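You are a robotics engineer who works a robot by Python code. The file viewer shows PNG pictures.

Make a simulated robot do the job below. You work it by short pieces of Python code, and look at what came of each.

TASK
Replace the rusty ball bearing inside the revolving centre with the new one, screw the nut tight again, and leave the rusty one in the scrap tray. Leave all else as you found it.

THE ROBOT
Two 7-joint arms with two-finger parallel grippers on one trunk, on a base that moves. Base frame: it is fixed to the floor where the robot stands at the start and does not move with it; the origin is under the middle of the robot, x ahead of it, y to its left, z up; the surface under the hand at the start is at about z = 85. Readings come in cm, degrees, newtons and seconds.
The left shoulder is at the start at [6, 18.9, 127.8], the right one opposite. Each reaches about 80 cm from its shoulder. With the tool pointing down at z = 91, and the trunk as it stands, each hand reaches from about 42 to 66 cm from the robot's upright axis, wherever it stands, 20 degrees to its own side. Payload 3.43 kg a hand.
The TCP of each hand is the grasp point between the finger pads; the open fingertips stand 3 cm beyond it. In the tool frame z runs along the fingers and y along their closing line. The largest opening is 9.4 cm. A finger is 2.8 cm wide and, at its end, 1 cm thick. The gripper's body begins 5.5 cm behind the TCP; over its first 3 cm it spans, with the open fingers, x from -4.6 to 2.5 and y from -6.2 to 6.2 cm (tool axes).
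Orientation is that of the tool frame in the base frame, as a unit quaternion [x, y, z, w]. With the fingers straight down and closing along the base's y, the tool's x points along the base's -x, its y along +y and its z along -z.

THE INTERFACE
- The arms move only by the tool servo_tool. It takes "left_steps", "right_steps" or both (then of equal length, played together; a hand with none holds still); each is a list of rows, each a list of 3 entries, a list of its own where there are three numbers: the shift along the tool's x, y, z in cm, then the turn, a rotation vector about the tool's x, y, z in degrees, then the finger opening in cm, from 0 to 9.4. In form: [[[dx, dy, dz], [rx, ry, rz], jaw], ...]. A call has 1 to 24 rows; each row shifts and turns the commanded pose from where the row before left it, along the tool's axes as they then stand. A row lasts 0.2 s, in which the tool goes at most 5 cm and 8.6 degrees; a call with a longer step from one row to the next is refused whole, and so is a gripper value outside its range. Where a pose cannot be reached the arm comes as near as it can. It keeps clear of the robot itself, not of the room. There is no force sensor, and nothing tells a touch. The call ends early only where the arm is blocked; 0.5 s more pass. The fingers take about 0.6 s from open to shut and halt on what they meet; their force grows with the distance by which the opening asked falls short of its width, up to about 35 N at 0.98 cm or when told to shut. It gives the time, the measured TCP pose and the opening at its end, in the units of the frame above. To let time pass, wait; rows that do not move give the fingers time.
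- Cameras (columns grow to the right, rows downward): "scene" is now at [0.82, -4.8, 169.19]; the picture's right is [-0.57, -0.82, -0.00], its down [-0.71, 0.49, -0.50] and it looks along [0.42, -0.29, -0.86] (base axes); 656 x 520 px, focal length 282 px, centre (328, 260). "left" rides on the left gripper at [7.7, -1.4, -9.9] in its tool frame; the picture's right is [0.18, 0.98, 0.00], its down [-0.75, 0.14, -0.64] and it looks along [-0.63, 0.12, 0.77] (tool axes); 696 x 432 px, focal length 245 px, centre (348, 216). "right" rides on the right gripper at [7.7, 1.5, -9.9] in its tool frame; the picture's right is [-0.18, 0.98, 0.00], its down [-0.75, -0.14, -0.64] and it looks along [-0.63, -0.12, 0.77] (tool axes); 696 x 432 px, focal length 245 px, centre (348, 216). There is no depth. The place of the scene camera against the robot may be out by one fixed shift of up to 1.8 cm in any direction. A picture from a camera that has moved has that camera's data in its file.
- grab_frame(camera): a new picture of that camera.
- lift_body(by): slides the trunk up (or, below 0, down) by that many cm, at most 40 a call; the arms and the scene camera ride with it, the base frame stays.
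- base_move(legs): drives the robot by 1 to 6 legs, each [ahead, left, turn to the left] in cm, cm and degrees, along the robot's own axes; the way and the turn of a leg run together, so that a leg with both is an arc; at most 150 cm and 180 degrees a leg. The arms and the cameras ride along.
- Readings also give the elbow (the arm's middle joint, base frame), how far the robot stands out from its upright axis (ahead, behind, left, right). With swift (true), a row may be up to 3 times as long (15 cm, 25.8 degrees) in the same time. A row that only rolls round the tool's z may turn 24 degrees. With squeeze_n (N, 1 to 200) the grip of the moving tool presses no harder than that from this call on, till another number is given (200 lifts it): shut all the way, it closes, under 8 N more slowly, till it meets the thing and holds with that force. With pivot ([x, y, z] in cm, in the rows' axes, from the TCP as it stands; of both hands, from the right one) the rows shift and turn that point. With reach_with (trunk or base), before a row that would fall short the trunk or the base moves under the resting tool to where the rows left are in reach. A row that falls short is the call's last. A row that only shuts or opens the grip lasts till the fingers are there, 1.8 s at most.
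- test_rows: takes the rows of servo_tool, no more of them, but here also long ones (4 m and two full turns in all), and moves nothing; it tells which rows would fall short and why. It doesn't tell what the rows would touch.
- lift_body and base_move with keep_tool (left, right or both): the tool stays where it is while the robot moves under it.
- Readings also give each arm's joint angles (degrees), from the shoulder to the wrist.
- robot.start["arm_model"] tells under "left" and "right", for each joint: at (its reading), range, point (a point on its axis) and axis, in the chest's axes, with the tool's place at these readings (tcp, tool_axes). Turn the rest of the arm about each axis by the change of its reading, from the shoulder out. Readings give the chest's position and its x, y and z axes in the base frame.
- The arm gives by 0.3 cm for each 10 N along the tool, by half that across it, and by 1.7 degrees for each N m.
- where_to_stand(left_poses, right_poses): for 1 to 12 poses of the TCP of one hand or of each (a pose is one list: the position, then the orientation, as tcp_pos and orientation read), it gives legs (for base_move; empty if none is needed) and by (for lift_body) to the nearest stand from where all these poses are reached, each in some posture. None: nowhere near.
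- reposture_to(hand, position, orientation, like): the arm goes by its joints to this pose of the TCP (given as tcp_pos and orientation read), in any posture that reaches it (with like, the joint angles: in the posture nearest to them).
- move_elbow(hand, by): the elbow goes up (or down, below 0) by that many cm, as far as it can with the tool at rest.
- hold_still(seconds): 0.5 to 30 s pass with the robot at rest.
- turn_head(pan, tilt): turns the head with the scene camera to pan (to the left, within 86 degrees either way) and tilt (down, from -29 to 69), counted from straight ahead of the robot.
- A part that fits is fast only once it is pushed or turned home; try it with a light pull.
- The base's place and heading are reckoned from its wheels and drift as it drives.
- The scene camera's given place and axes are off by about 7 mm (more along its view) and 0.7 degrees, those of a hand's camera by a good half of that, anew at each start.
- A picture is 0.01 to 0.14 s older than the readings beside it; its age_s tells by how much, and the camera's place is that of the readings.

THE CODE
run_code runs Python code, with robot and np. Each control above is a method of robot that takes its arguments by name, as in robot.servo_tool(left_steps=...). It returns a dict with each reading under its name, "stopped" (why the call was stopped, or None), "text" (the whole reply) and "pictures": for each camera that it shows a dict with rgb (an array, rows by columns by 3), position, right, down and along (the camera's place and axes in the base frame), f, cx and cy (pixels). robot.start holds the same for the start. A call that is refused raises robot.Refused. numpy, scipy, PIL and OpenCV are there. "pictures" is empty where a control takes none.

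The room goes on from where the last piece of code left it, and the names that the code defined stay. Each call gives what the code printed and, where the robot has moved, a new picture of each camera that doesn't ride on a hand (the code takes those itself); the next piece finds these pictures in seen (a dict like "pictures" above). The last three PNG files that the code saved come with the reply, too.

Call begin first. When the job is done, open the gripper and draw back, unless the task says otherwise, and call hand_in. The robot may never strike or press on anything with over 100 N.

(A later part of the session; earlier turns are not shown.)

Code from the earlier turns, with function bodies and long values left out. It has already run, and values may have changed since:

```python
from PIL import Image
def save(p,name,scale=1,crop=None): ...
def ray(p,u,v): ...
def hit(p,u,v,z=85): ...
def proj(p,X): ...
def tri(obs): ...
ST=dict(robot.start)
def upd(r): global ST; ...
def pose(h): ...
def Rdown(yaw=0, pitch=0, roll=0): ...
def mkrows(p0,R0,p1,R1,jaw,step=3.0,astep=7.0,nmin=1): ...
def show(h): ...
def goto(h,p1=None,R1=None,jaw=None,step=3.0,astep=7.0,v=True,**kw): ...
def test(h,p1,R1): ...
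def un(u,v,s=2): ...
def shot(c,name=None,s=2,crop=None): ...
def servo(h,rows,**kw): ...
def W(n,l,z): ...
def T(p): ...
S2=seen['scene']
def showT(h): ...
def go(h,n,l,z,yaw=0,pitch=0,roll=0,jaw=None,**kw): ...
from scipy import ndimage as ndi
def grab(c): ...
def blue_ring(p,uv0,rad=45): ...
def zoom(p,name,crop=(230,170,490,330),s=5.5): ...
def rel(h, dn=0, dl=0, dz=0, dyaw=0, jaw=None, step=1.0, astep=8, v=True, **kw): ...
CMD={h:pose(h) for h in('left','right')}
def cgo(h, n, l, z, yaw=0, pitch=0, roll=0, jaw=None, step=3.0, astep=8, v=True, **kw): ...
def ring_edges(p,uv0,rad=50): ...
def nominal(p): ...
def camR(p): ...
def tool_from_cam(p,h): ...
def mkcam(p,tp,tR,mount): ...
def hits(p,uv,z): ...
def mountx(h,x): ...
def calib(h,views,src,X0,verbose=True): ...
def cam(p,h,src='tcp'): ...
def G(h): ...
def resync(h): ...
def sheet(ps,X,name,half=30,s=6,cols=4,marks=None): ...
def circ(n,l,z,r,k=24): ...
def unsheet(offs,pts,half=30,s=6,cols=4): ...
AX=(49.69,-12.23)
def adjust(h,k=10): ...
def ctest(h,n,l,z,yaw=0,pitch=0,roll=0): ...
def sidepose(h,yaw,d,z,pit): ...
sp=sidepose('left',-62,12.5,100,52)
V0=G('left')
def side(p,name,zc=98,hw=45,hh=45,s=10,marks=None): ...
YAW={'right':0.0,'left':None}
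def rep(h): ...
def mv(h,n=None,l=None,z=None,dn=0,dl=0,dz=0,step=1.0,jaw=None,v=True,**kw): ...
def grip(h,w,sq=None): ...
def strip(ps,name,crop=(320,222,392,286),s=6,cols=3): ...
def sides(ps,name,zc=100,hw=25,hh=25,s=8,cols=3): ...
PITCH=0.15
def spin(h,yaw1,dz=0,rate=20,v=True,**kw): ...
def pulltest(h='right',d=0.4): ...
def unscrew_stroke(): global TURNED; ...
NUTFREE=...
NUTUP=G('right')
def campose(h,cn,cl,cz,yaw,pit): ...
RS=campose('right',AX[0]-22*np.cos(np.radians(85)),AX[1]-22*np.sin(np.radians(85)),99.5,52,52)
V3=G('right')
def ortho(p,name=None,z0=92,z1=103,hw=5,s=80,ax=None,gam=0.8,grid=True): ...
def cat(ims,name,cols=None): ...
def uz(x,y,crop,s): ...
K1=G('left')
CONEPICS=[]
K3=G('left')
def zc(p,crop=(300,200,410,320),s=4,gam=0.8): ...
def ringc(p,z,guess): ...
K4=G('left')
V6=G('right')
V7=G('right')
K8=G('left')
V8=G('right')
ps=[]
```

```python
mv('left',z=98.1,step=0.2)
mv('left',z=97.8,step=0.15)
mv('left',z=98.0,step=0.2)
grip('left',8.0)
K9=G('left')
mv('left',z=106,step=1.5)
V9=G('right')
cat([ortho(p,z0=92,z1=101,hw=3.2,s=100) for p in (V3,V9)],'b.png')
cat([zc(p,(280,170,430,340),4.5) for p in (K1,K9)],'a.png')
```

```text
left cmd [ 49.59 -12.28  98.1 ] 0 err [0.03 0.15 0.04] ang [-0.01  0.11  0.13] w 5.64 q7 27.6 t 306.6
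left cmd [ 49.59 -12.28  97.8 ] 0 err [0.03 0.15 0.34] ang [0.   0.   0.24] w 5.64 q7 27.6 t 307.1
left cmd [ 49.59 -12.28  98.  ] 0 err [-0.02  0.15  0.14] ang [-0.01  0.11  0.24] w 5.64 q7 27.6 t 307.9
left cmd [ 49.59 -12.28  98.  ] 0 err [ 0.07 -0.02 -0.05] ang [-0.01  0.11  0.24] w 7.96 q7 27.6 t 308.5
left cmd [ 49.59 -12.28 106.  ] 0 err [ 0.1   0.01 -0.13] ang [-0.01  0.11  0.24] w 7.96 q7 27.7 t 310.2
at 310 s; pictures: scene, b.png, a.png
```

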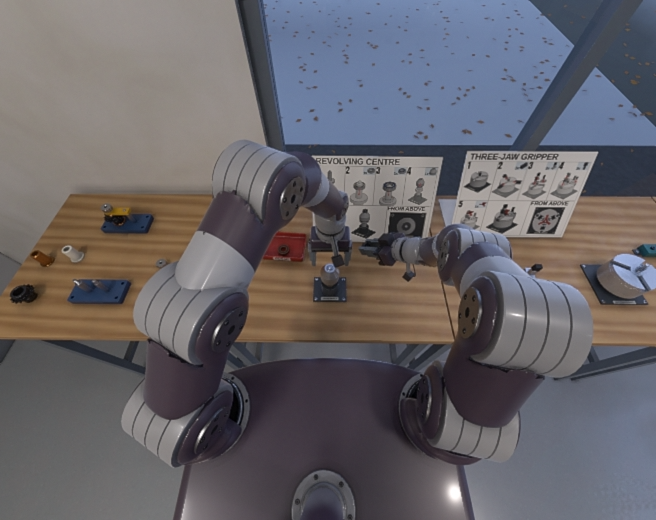

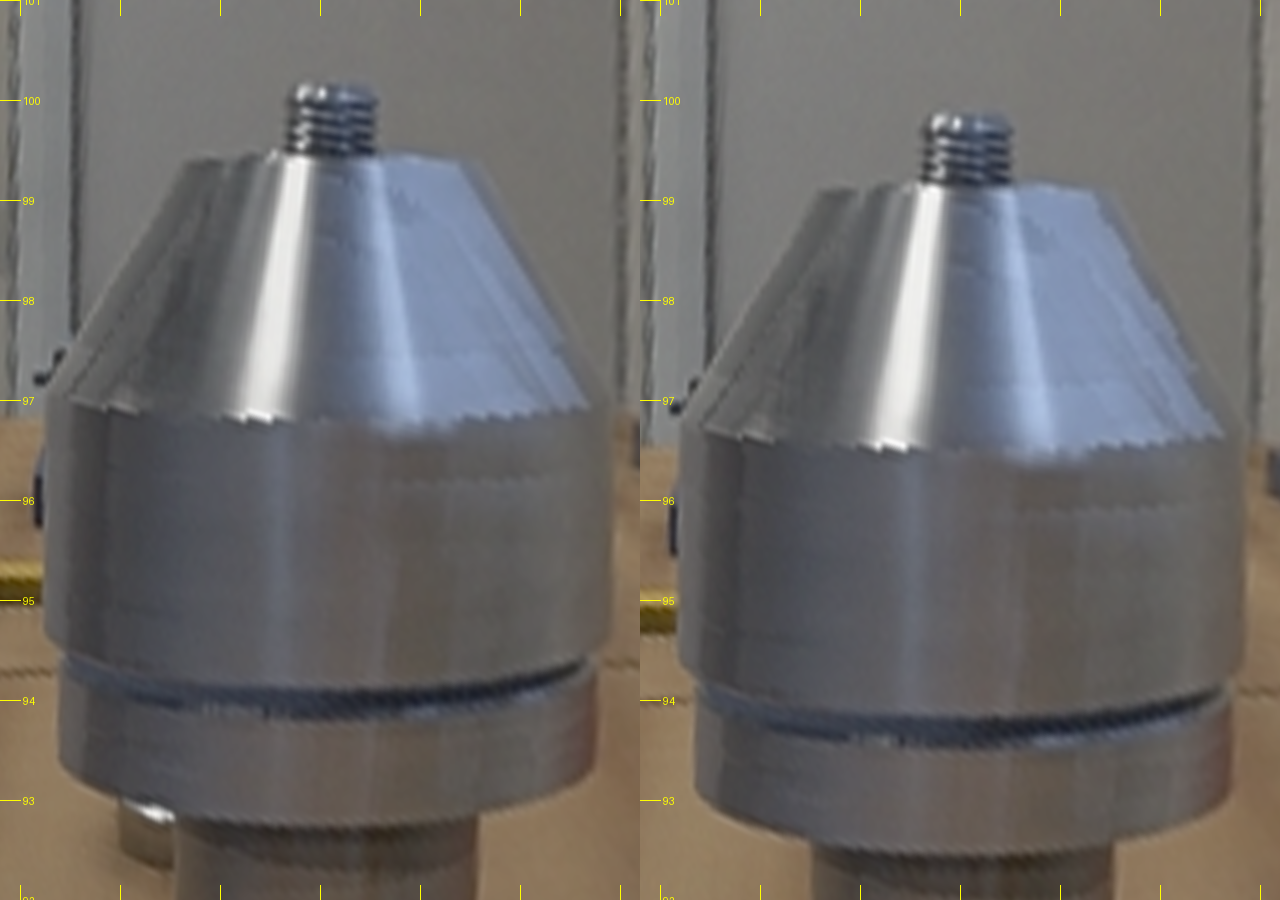

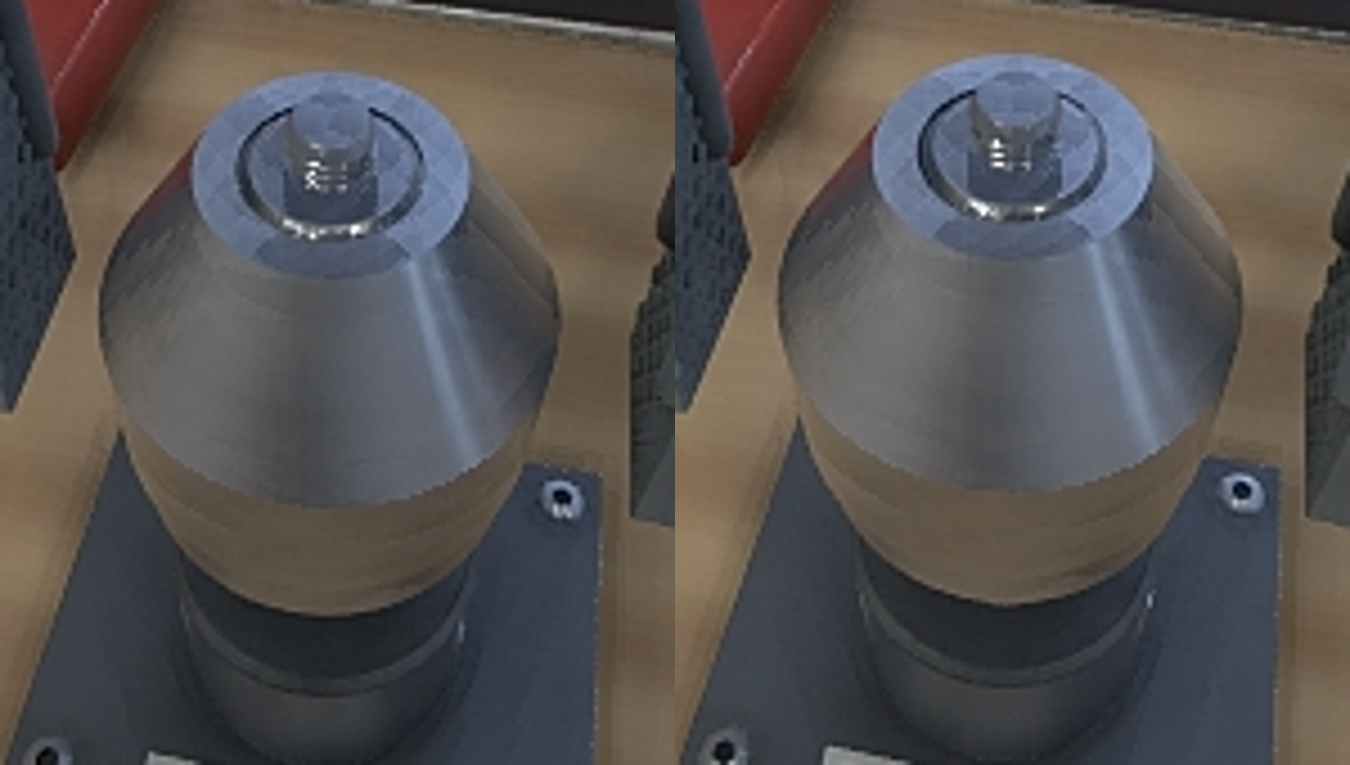

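```python
cgo('left',48,10,108,0,jaw=9.4)
cgo('right',RS[0],RS[1]-3,RS[2]+3,*RS[3:])
cgo('right',49.7,-36,110,0)
cgo('left',*sidepose('left',-62,18,103,52))
cgo('left',*sp)
cgo('right',*AX,110,0);YAW['right']=0
spin('right',110)
mv('right',z=105.42,step=1.5)
U1=G('right');U1s=G('left')
mv('right',z=103.92,step=0.4)
U2=G('right');U2s=G('left')
cat([zc(p,(310,220,410,320),6,0.6) for p in (NUTUP,U1,NUTFREE['pic'],U2)],'a.png',2)
cat([ortho(p,z0=98,z1=103.5,hw=2.5,s=90) for p in (NUTFREE['side'],U1s,U2s)],'b.png')
print(NUTFREE['q'],ST['right_joint angles'])
```

```text
left (48, 10, 108, 0, 0, 0) err [0.26 0.14 0.03] ang [0.1  0.13 0.24] w 9.4 q7 -3.3 t 312.9
right (57.34, -27.86, 102.23, 52, 52, 0) err [-0.05 -0.04 -0.22] ang [ 0.19 -0.17 -0.66] w 2.65 q7 -137.5 t 313.8
right (49.7, -36, 110, 0, 0, 0) err [-0.16 -0.03 -0.2 ] ang [-0.09 -0.24 -0.67] w 2.66 q7 -8.1 t 316.2
left (41.23951186985396, 3.6630566714606836, 103, -62, 52, 0) err [-0.03  0.09  0.1 ] ang [-0.07 -0.23 -0.15] w 9.4 q7 -166.5 t 318.5
left (43.82160546517636, -1.1931550892634153, 100, -62, 52, 0) err [-0.1  -0.   -0.15] ang [-0.14 -0.02 -0.07] w 9.4 q7 -167.2 t 319.6
right (49.69, -12.23, 110, 0, 0, 0) err [ 0.17 -0.06 -0.27] ang [-0.09 -0.24 -0.67] w 2.66 q7 25.5 t 322.4
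right cmd [ 49.69 -12.23 110.  ] 110 err [ 0.13 -0.05 -0.12] ang [ 0.05 -0.16 -0.64] w 2.66 q7 -84.9 t 324.0
right cmd [ 49.69 -12.23 105.42] 110 err [ 0.07 -0.05 -0.12] ang [ 0.05 -0.16 -0.73] w 2.66 q7 -84.7 t 325.2
right cmd [ 49.69 -12.23 103.92] 110 err [ 0.22 -0.03 -0.15] ang [-0.06 -0.1  -0.73] w 2.66 q7 -84.7 t 326.3
[-24.6, 38.2, 27.8, 83.3, 0.0, 30.8, -84.8] [-24.5, 33.3, 30.0, 82.8, 0.0, 33.8, -84.7]
at 326 s; pictures: scene, a.png, b.png
```

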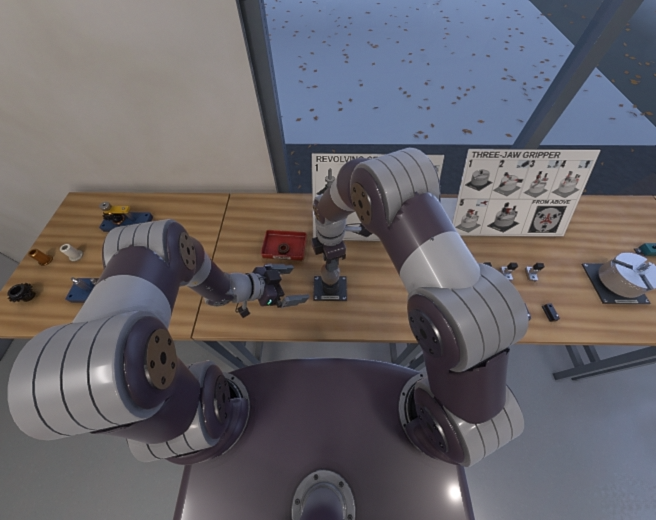

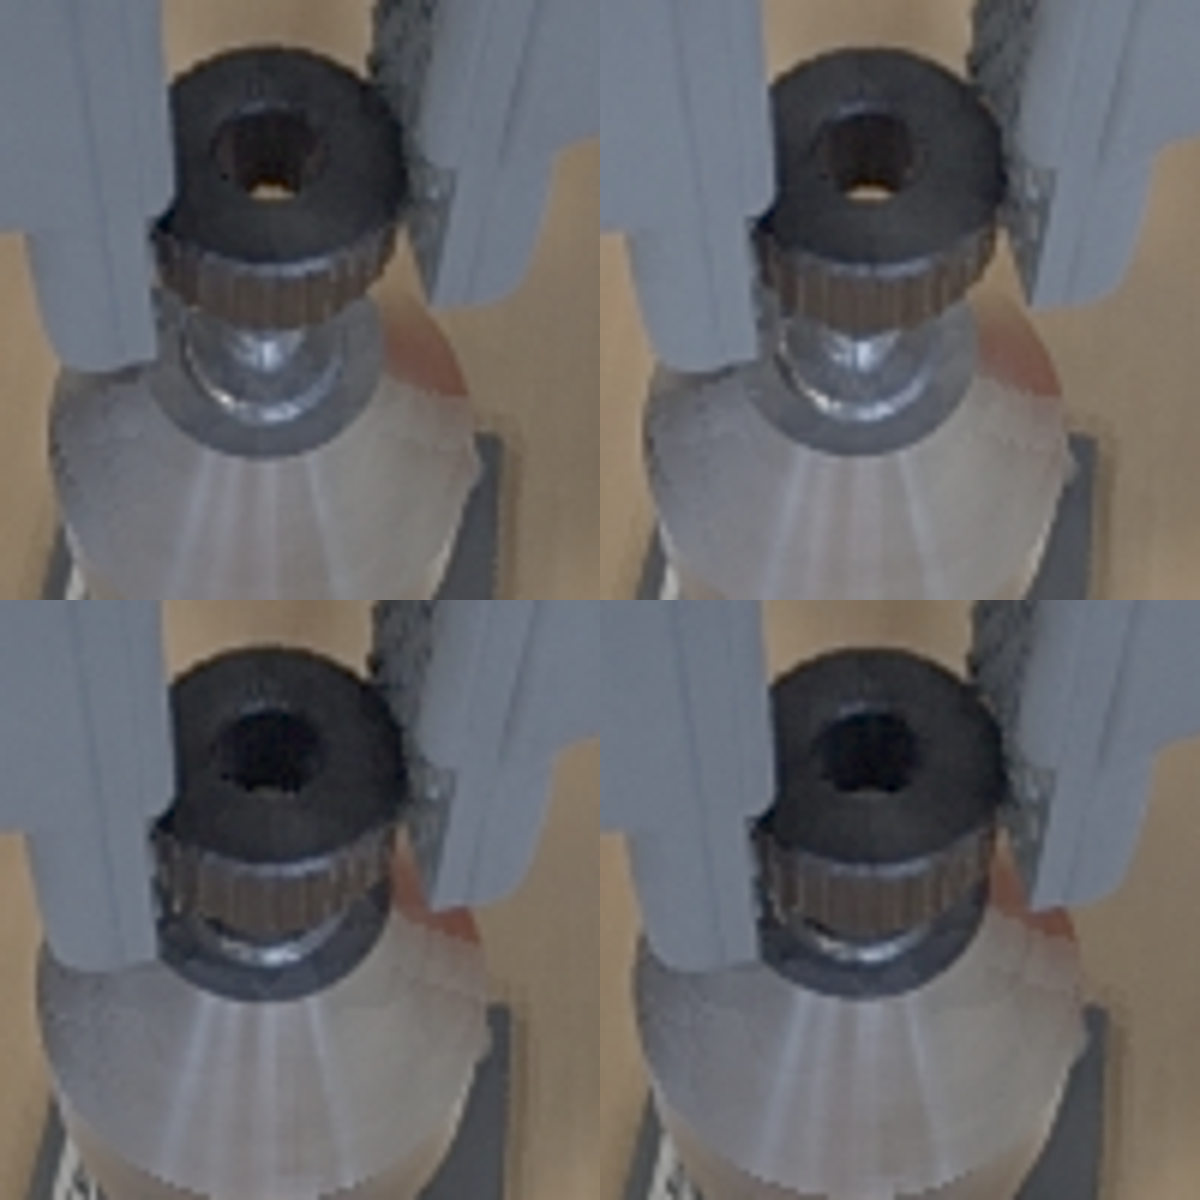

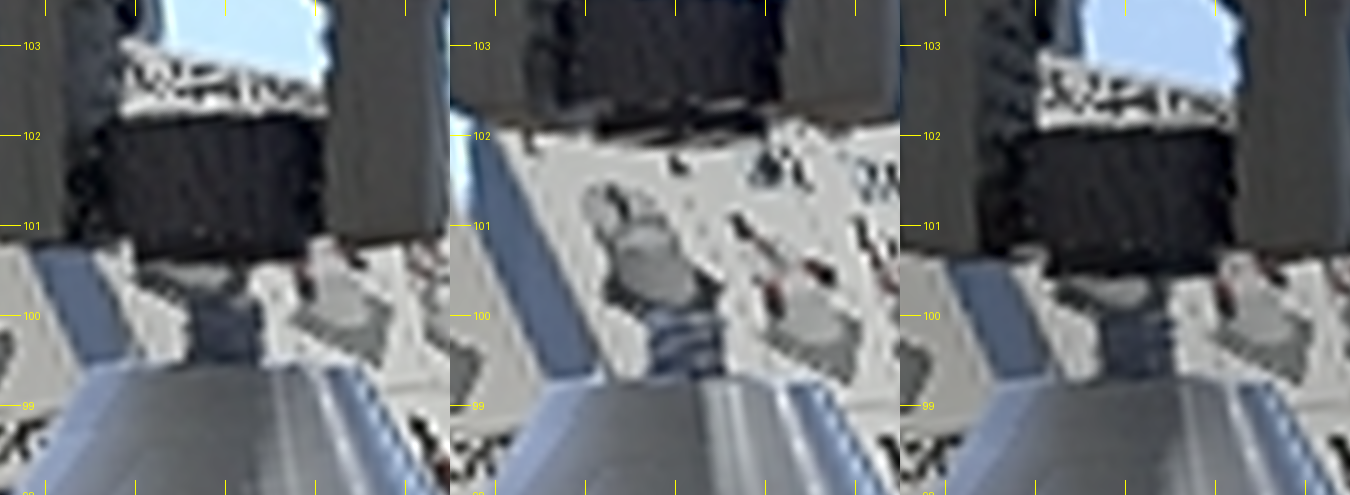

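```python
mv('right',dn=-0.05,dl=-0.01)
mv('right',z=103.55,step=0.15)
mv('right',z=103.3,step=0.1)
sv=[G('left')]
spin('right',150,rate=8)
IN=-40
for y in(90,20,-50,-130):
    d=YAW['right']-y;IN+=d
    spin('right',y,dz=-PITCH*d/360,rate=8);sv.append(G('left'))
zc0=T(CMD['right'][0])[2]
mv('right',dz=0.2,v=False)
rose,pic=pulltest();sv.append(pic)
cat([ortho(p,z0=98,z1=102.5,hw=2.5,s=90) for p in sv],'b.png',3)
```

```text
right cmd [ 49.64 -12.24 103.92] 110 err [-0.06 -0.1  -0.11] ang [ 0.05 -0.16 -0.73] w 2.66 q7 -84.7 t 326.8
right cmd [ 49.64 -12.24 103.55] 110 err [ 0.04  0.12 -0.15] ang [-0.06 -0.1  -0.73] w 2.66 q7 -84.7 t 327.9
right cmd [ 49.64 -12.24 103.3 ] 110 err [0.03 0.11 0.1 ] ang [ 0.05 -0.16 -0.73] w 2.65 q7 -84.8 t 328.5
right cmd [ 49.64 -12.24 103.3 ] 150 err [0.05 0.1  0.03] ang [ 0.02  0.11 -1.24] w 2.66 q7 -124.2 t 330.0
right cmd [ 49.64 -12.24 103.27] 90 err [0.05 0.1  0.03] ang [ 0.   0.  -0.2] w 2.61 q7 -65.1 t 331.9
right cmd [ 49.64 -12.24 103.25] 20 err [-0.08  0.05  0.01] ang [-0.11 -0.03 -0.48] w 2.61 q7 5.3 t 334.0
right cmd [ 49.64 -12.24 103.22] -50 err [-0.07  0.05  0.01] ang [-0.07  0.15 -0.73] w 2.61 q7 75.3 t 336.1
right cmd [ 49.64 -12.24 103.18] -130 err [ 0.18  0.09 -0.09] ang [-0.04 -0.16 -0.61] w 2.61 q7 155.4 t 338.5
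pull: rose 0.01 cmd 103.78 z 103.1
at 340 s; pictures: scene, b.png
```

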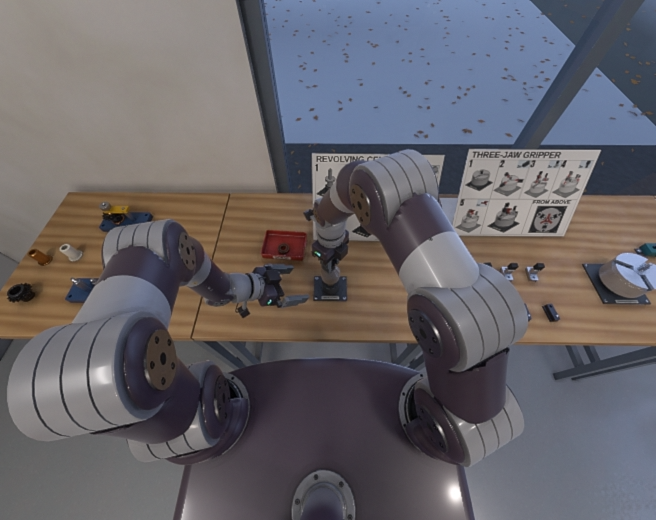

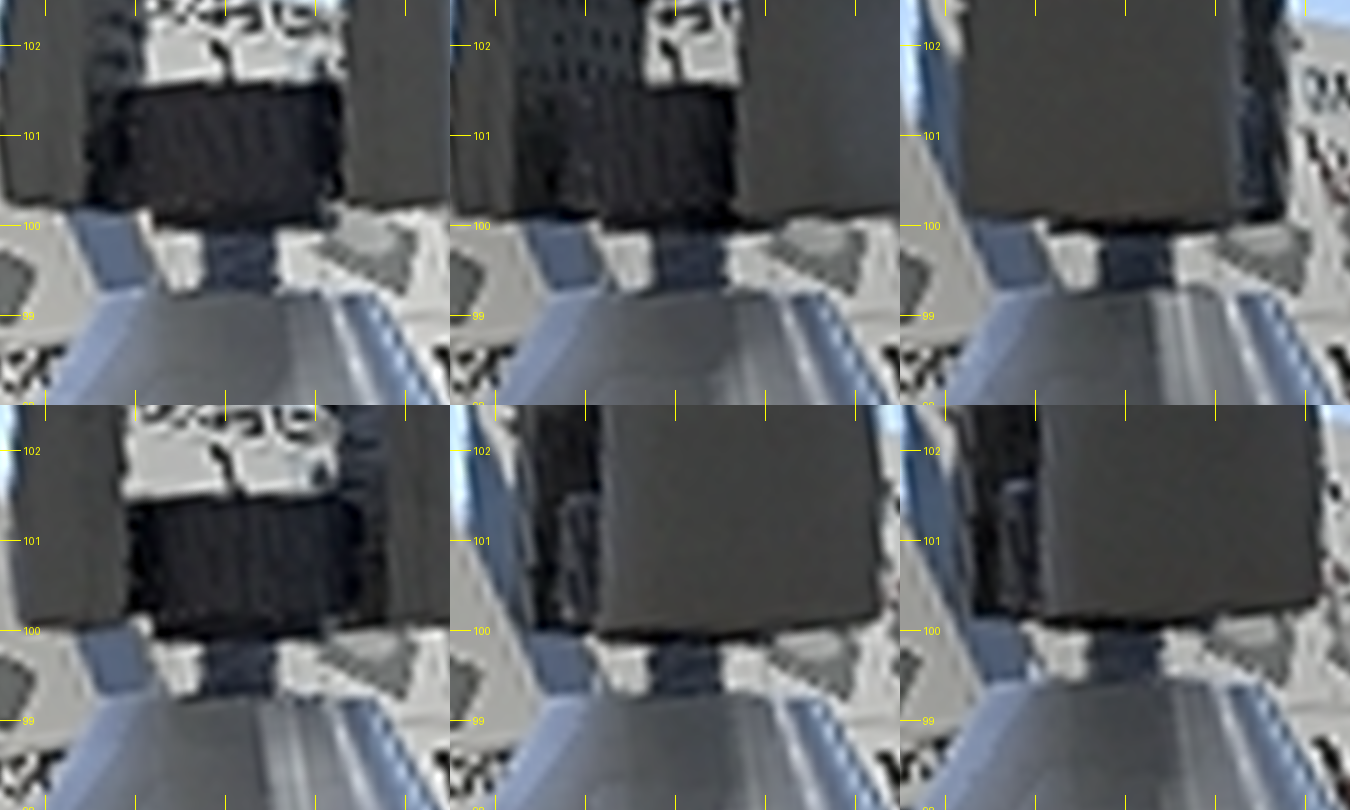

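```python
IN=280
def zin(): return 102.98+PITCH*(1440-IN)/360
sv=[]
for k in range(3):
    mv('right',z=zin(),v=False)
    grip('right',4.5);spin('right',180,v=False);grip('right',0)
    for y in(75,-30,-130):
        d=YAW['right']-y;IN+=d
        mv('right',z=zin(),v=False);spin('right',y,rate=12)
        if y==-30: sv.append(G('left'))
    print('IN',IN)
cat([ortho(p,z0=98,z1=102.5,hw=2.5,s=90) for p in sv],'b.png',3)
```

```text
right cmd [ 49.64 -12.24 103.46] -130 err [0.14 0.01 0.01] ang [ 0.    0.   -0.61] w 4.53 q7 155.2 t 340.9
right cmd [ 49.64 -12.24 103.46] 180 err [0.05 0.04 0.12] ang [-0.14  0.22 -0.33] w 2.68 q7 -155.1 t 345.1
right cmd [ 49.64 -12.24 103.42] 75 err [0.03 0.02 0.12] ang [-0.16  0.17 -0.6 ] w 2.68 q7 -50.0 t 347.6
right cmd [ 49.64 -12.24 103.38] -30 err [ 0.14  0.11 -0.05] ang [ 0.23 -0.04 -0.52] w 2.68 q7 54.8 t 350.0
right cmd [ 49.64 -12.24 103.33] -130 err [ 0.16  0.11 -0.04] ang [ 0.06 -0.1  -0.5 ] w 2.68 q7 155.0 t 352.5
IN 590
right cmd [ 49.64 -12.24 103.33] -130 err [ 0.   -0.11  0.01] ang [ 0.22 -0.14 -0.72] w 4.48 q7 155.2 t 353.4
right cmd [ 49.64 -12.24 103.33] 180 err [0.08 0.07 0.05] ang [ 0.22  0.14 -0.33] w 2.67 q7 -155.4 t 358.2
right cmd [ 49.64 -12.24 103.29] 75 err [0.05 0.07 0.04] ang [ 0.08 -0.08 -0.54] w 2.67 q7 -49.8 t 360.7
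right cmd [ 49.64 -12.24 103.25] -30 err [0.05 0.05 0.16] ang [-0.11  0.02 -0.77] w 2.67 q7 55.6 t 363.3
right cmd [ 49.64 -12.24 103.2 ] -130 err [0.07 0.05 0.17] ang [-0.02  0.26 -0.72] w 2.67 q7 155.3 t 366.0
IN 900
right cmd [ 49.64 -12.24 103.2 ] -130 err [ 0.07 -0.01  0.02] ang [-0.12  0.2  -0.5 ] w 4.47 q7 155.0 t 366.8
right cmd [ 49.64 -12.24 103.2 ] 180 err [-0.05  0.07  0.02] ang [-0.1  -0.13 -0.33] w 2.65 q7 -155.1 t 371.5
right cmd [ 49.64 -12.24 103.16] 75 err [0.03 0.12 0.07] ang [ 0.17  0.16 -0.44] w 2.65 q7 -50.2 t 374.1
right cmd [ 49.64 -12.24 103.12] -30 err [ 0.09 -0.07  0.02] ang [ 0.23 -0.04 -0.77] w 2.65 q7 55.1 t 376.6
right cmd [ 49.64 -12.24 103.08] -130 err [0.17 0.13 0.  ] ang [ 0.06 -0.1  -0.61] w 2.65 q7 155.2 t 379.2
IN 1210
at 379 s; pictures: scene, b.png
```

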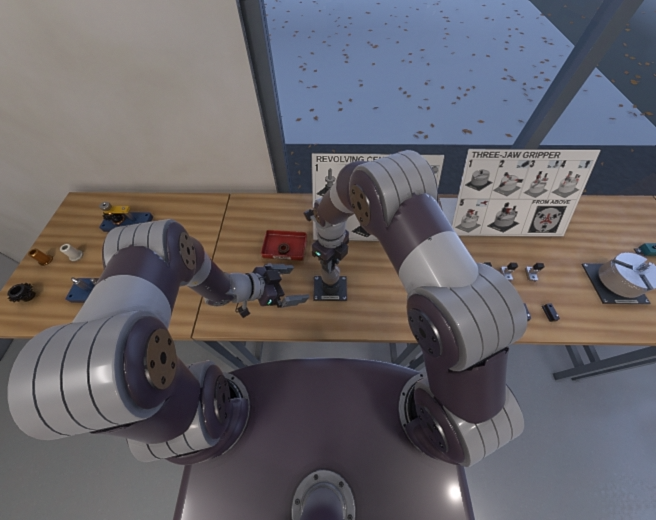

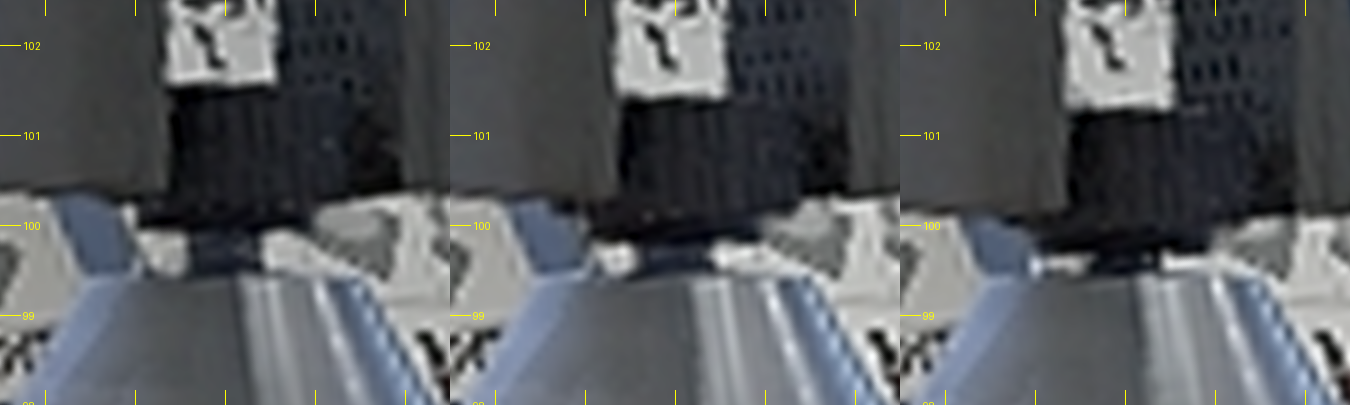

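```python
grip('right',4.5);mv('right',z=102.98);spin('right',180,v=False);grip('right',0)
def knurl(p):
    # brightness profile along the knurl's near side, in the hand's picture
    tp,tR=p['tp'],p['tR']
    th=np.radians(np.linspace(-45,65,111));out=0
    for dz in(2.2,2.4,2.6):
        P=[tp+tR.apply([1.38*np.cos(t),1.38*np.sin(t),dz]) for t in th]
        uv=np.array([proj(p,x) for x in P])-.5
        out=out+ndi.map_coordinates(p['rgb'].astype(float).sum(2),[uv[:,1],uv[:,0]],order=3)
    return out-ndi.gaussian_filter1d(out,6)
def lag(): return np.degrees((pose('right')[1]*CMD['right'][1].inv()).as_rotvec()[2])
ps=[G('right')];prof=[knurl(ps[0])];lags=[lag()];ins=[IN]
for k in range(17):
    d=34 if k<3 else 13
    y=YAW['right']-d;IN+=d
    spin('right',y,dz=-PITCH*d/360 if IN<1480 else 0,rate=7,v=False);ps.append(G('right'));prof.append(knurl(ps[-1]));lags.append(lag());ins.append(IN)
    c=np.corrcoef(prof[-1],prof[-2])[0,1]
    print(IN,y,'lag %.2f corr %.2f'%(lags[-1],c),'w',ST['right_gripper_width'],'z',pose('right')[0][2])
    if lags[-1]>0.6:break
A=np.array(prof);A=np.clip(128+50*A/A.std(1,keepdims=True),0,255).astype(np.uint8)
Image.fromarray(A).resize((111*8,len(prof)*25),Image.NEAREST).save('a.png')
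strip(ps[-6:],'c.png')
ortho(G('left'),'b.png',z0=98,z1=102.5,hw=2.5,s=120)
```

```text
right cmd [ 49.64 -12.24 103.08] -130 err [ 0.2  -0.03  0.09] ang [ 0.06 -0.1  -0.61] w 4.5 q7 155.3 t 379.7
right cmd [ 49.64 -12.24 102.98] -130 err [-0.01 -0.08  0.1 ] ang [ 0.1   0.06 -0.61] w 4.5 q7 155.2 t 380.2
right cmd [ 49.64 -12.24 102.98] 180 err [0.15 0.05 0.13] ang [-0.14  0.22 -0.44] w 2.68 q7 -155.2 t 384.4
1244 146 lag -0.47 corr 0.93 w 2.68 z 103.1
1278 112 lag -0.21 corr 0.92 w 2.68 z 103.09
1312 78 lag -0.20 corr 0.93 w 2.68 z 102.99
1325 65 lag -0.24 corr 0.98 w 2.68 z 102.99
1338 52 lag -0.33 corr 0.98 w 2.68 z 102.98
1351 39 lag -0.46 corr 0.96 w 2.68 z 102.97
1364 26 lag -0.26 corr 0.98 w 2.68 z 102.97
1377 13 lag -0.36 corr 0.97 w 2.68 z 102.96
1390 0 lag -0.33 corr 0.93 w 2.68 z 102.92
1403 -13 lag -0.35 corr 0.97 w 2.68 z 102.91
1416 -26 lag -0.34 corr 0.95 w 2.68 z 102.91
1429 -39 lag -0.40 corr 0.95 w 2.68 z 102.91
1442 -52 lag -0.22 corr 0.24 w 2.65 z 103.01
1455 -65 lag -0.04 corr 0.11 w 2.64 z 103.02
1468 -78 lag 0.46 corr 0.64 w 2.65 z 103.0
1481 -91 lag -0.19 corr -0.00 w 2.66 z 103.04
1494 -104 lag 0.41 corr 0.71 w 2.65 z 103.05
at 400 s; pictures: scene, a.png, c.png, b.png
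```

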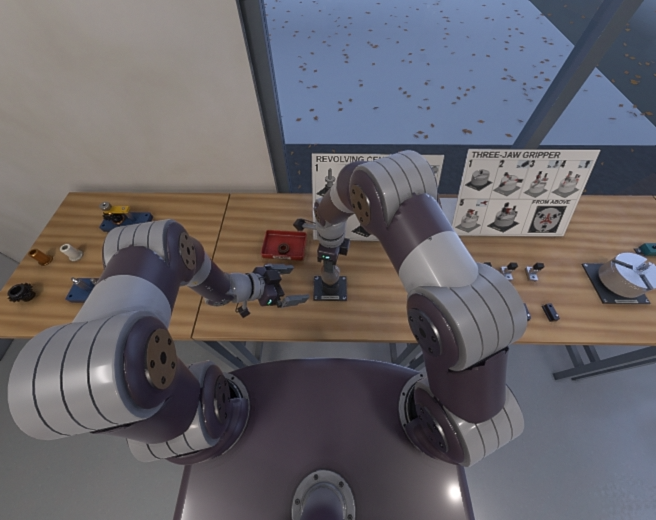

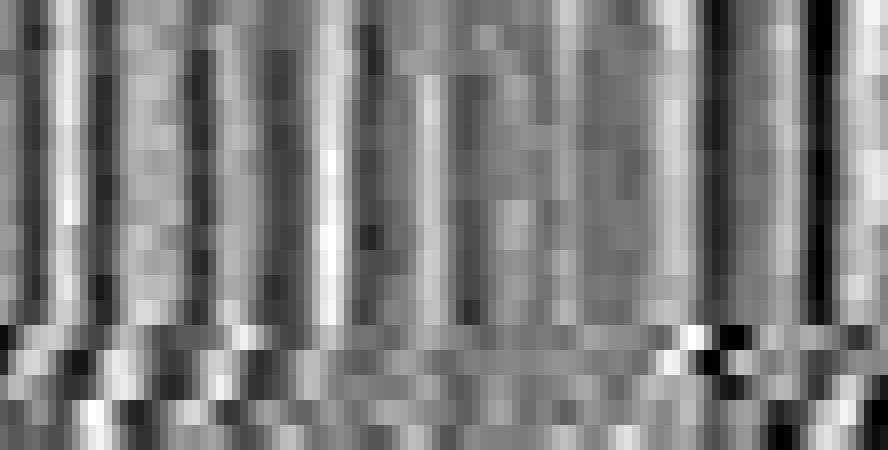

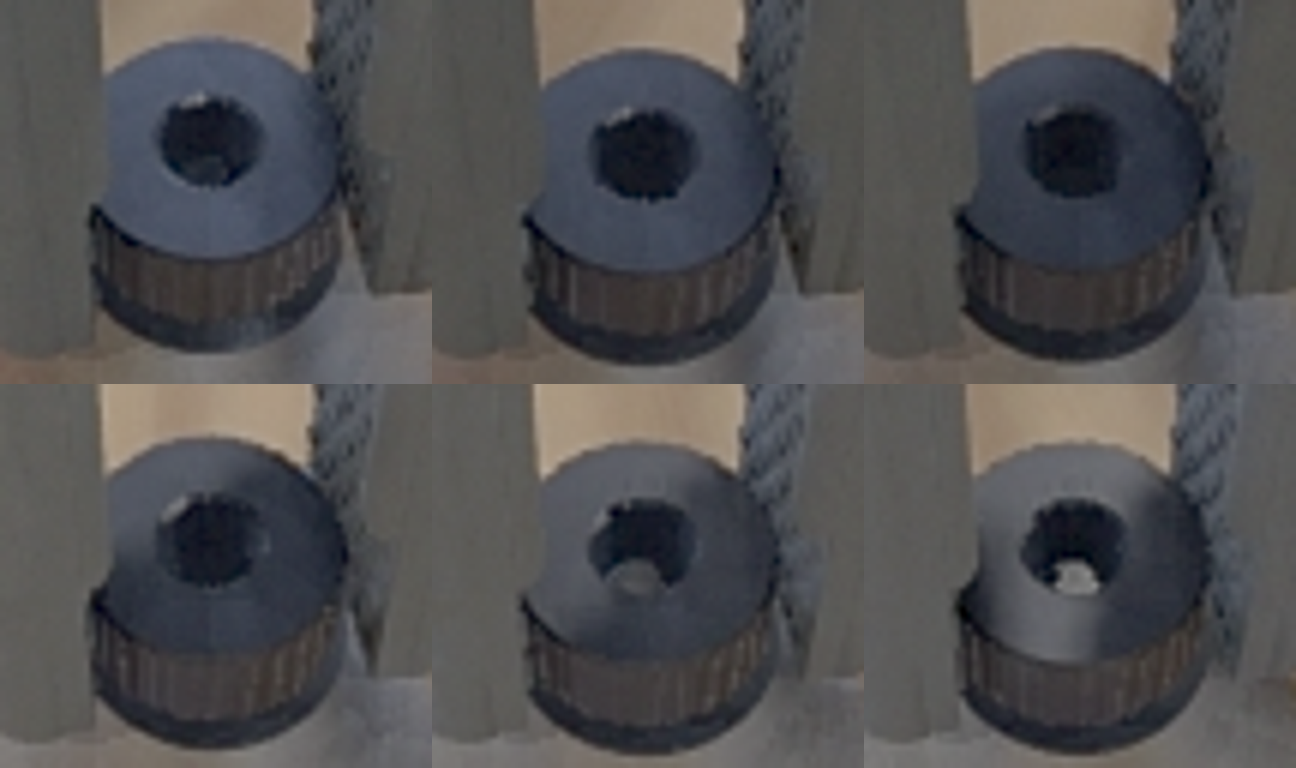

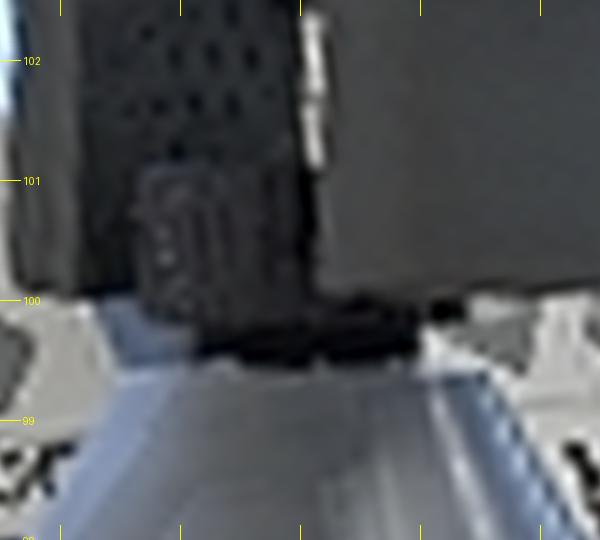

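```python
grip('right',4.5);mv('right',z=102.85);spin('right',60,v=False);grip('right',0)
ps=[G('right')];prof=[knurl(ps[0])]
for k in range(10):
    spin('right',YAW['right']-2.5,rate=7,v=False);ps.append(G('right'));prof.append(knurl(ps[-1]))
    print(YAW['right'],'lag %.2f'%lag(),ST['right_gripper_width'])
A=np.array(prof);A=np.clip(128+50*A/A.std(1,keepdims=True),0,255).astype(np.uint8)
Image.fromarray(A).resize((111*8,len(prof)*25),Image.NEAREST).save('a.png')
grip('right',5.5)
mv('right',z=108,step=1.2)
V10=G('left');U3=G('right')
cat([ortho(p,z0=92,z1=102.5,hw=3.3,s=90) for p in (V0,V10)],'b.png')
```

```text
right cmd [ 49.64 -12.24 102.87] -104 err [ 0.09  0.03 -0.02] ang [ 0.    0.16 -0.2 ] w 4.43 q7 128.5 t 400.3
right cmd [ 49.64 -12.24 102.85] -104 err [0.07 0.01 0.02] ang [ 0.    0.16 -0.2 ] w 4.43 q7 128.6 t 400.6
right cmd [ 49.64 -12.24 102.85] 60 err [0.01 0.02 0.11] ang [ 0.02  0.16 -0.41] w 2.67 q7 -35.1 t 403.5
57.5 lag -0.17 2.64
55.0 lag 0.01 2.66
52.5 lag 0.51 2.66
50.0 lag 0.47 2.66
47.5 lag 0.55 2.64
45.0 lag 0.18 2.69
42.5 lag 0.29 2.7
40.0 lag 0.32 2.7
37.5 lag -0.13 2.69
35.0 lag 0.48 2.69
right cmd [ 49.64 -12.24 102.85] 35.0 err [ 0.   -0.03  0.13] ang [-0.05  0.1  -0.1 ] w 5.51 q7 -10.3 t 409.1
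right cmd [ 49.64 -12.24 108.  ] 35.0 err [ 0.13 -0.05  0.24] ang [ 0.   0.  -0.1] w 5.51 q7 -10.3 t 410.5
at 411 s; pictures: scene, a.png, b.png
```

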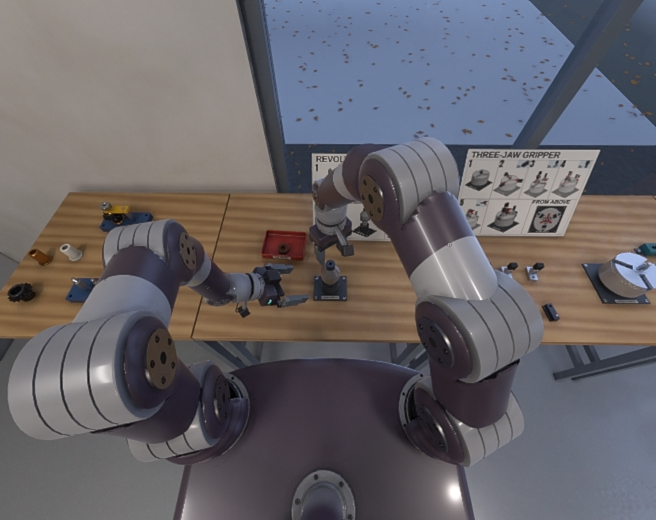

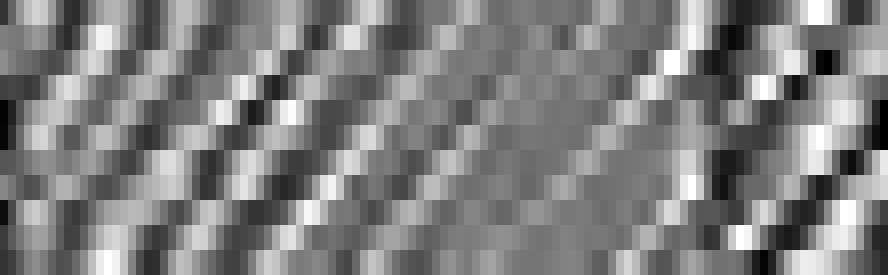

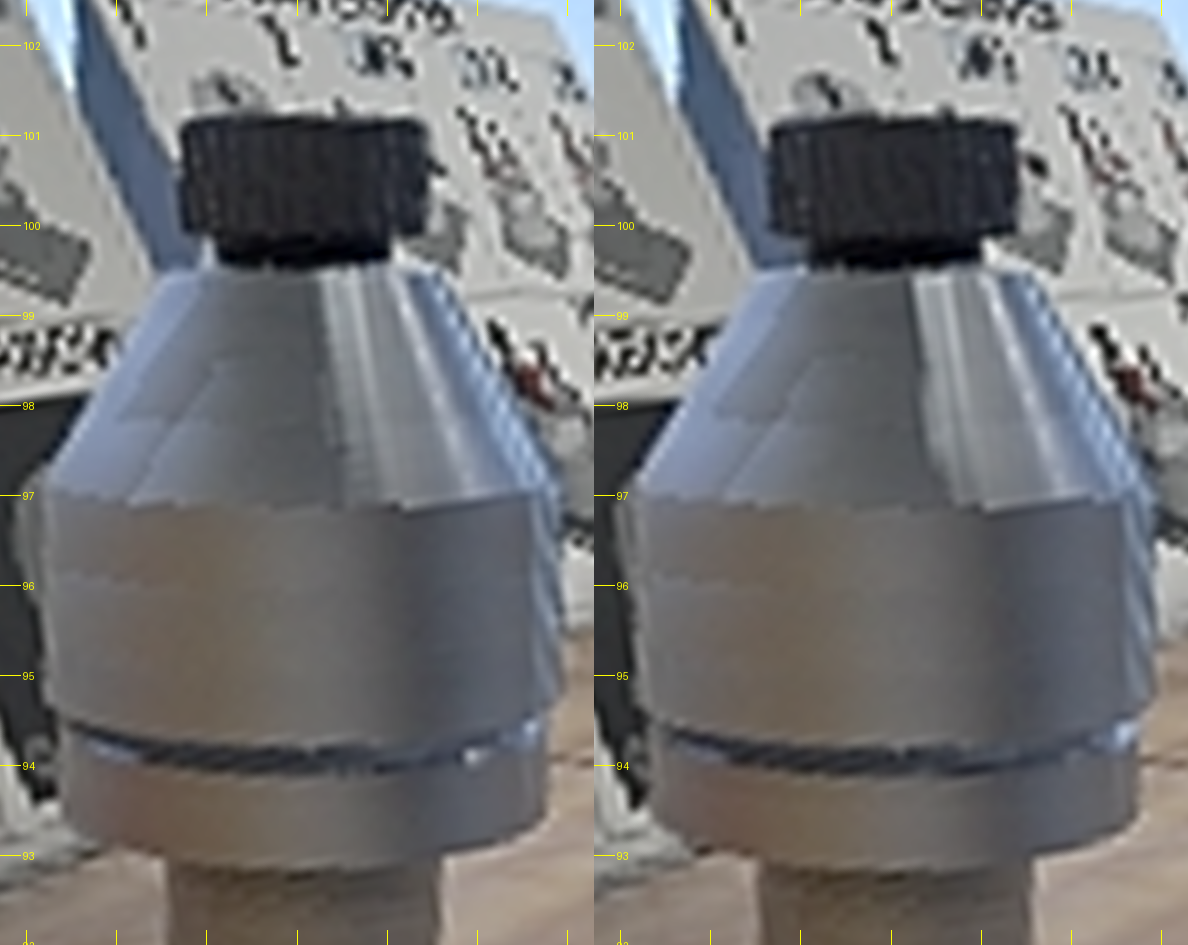

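```python
mv('right',z=113,step=2,jaw=9.4);spin('right',0)
cgo('right',42,-42,116,0)
cgo('left',*sidepose('left',-62,18,105,52))
cgo('left',46,6,112,0)
F=G('left');zoom(F,'a.png',(0,0,696,432),2)
cgo('left',42,20,116,0)
upd(robot.hold_still(seconds=1.0))
SF=grab('scene')
cat([Image.fromarray(p['rgb']).crop((130,150,580,345)).resize((1350,585),Image.LANCZOS) for p in (S2,SF)],'b.png',1)
```

```text
right cmd [ 49.64 -12.24 113.  ] 35.0 err [ 0.15 -0.15  0.36] ang [ 0.   0.  -0.1] w 9.4 q7 -10.4 t 411.5
right cmd [ 49.64 -12.24 113.  ] 0 err [ 0.13 -0.18  0.35] ang [ 0.35 -0.08 -0.67] w 9.4 q7 24.8 t 412.4
right (42, -42, 116, 0, 0, 0) err [-0.19  0.01 -0.1 ] ang [ 0.24 -0.09 -0.56] w 9.4 q7 -21.3 t 415.0
left (41.23951186985396, 3.6630566714606836, 105, -62, 52, 0) err [-0.08  0.21 -0.11] ang [-0.14 -0.14  0.08] w 9.4 q7 -163.2 t 416.2
left (46, 6, 112, 0, 0, 0) err [0.15 0.13 0.04] ang [ 0.04 -0.34  0.13] w 9.4 q7 3.1 t 419.3
left (42, 20, 116, 0, 0, 0) err [0.03 0.03 0.08] ang [-0.24  0.09 -0.1 ] w 9.4 q7 -21.9 t 421.1
at 422 s; pictures: scene, a.png, b.png
```

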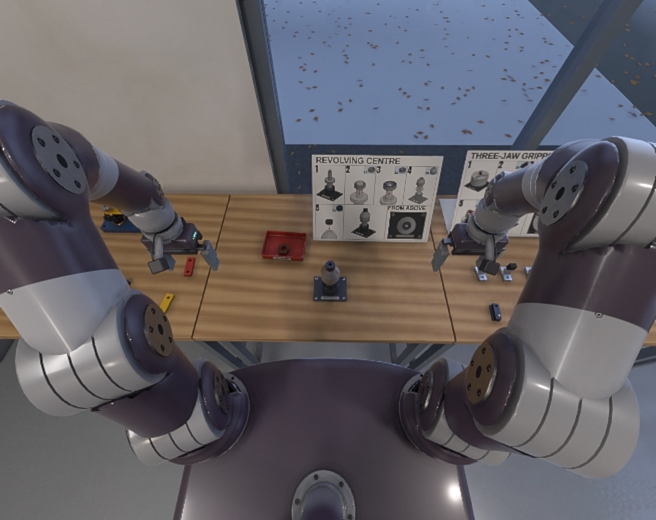

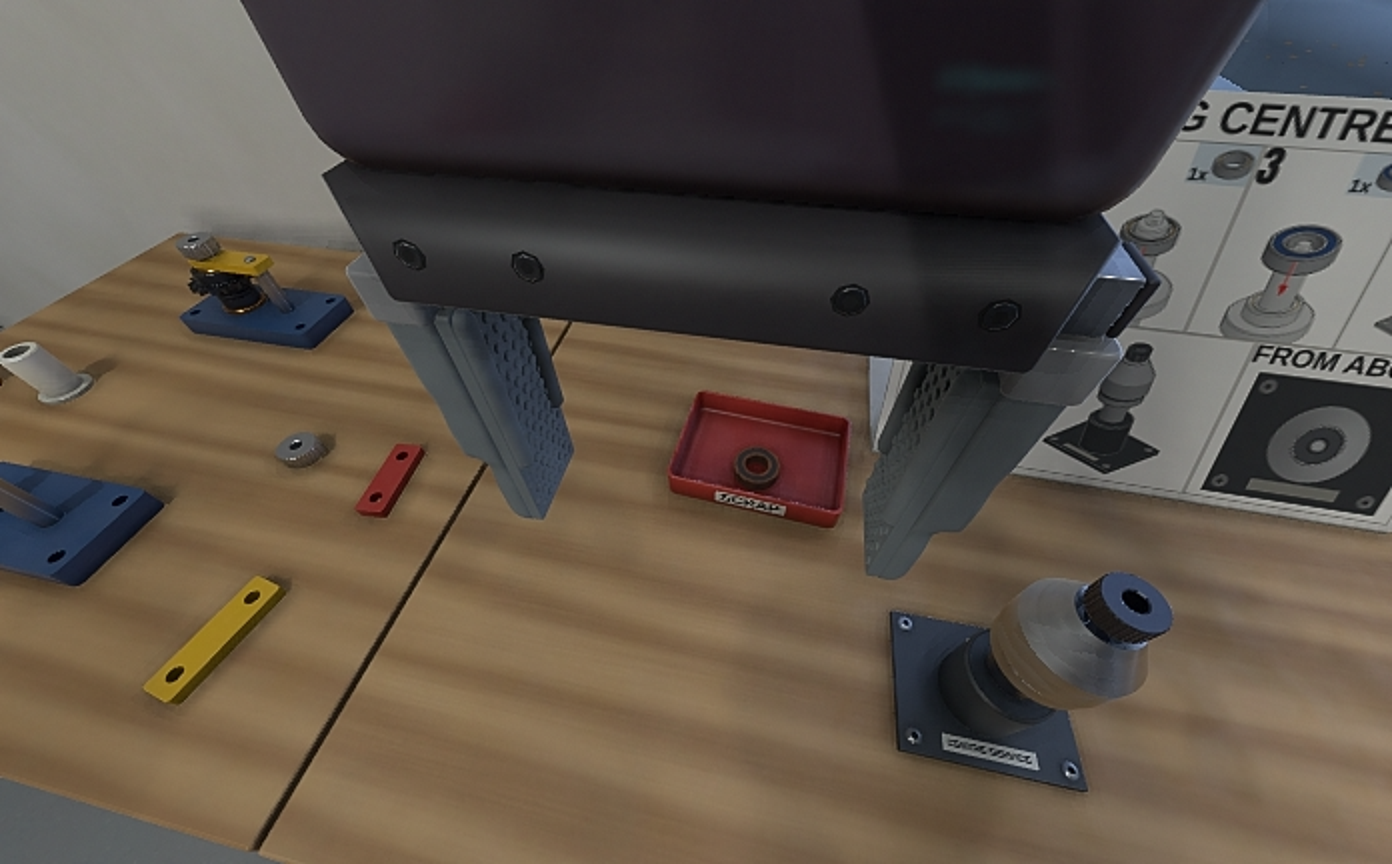

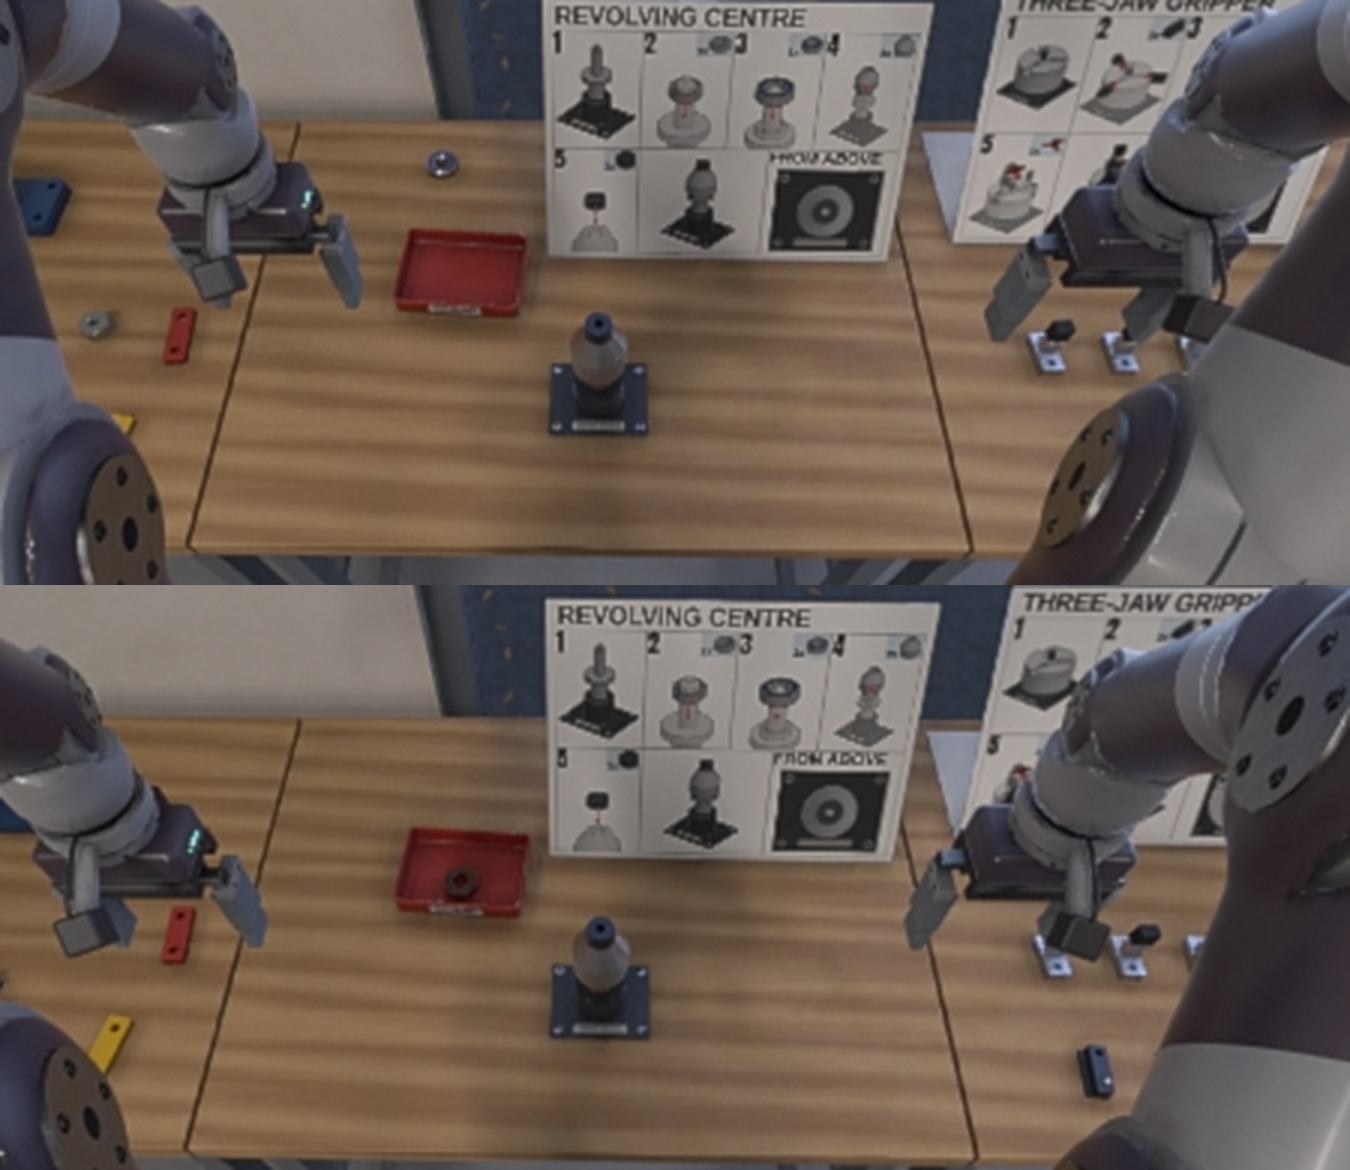

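Request:
hand_in()

```text
Handed in.
```

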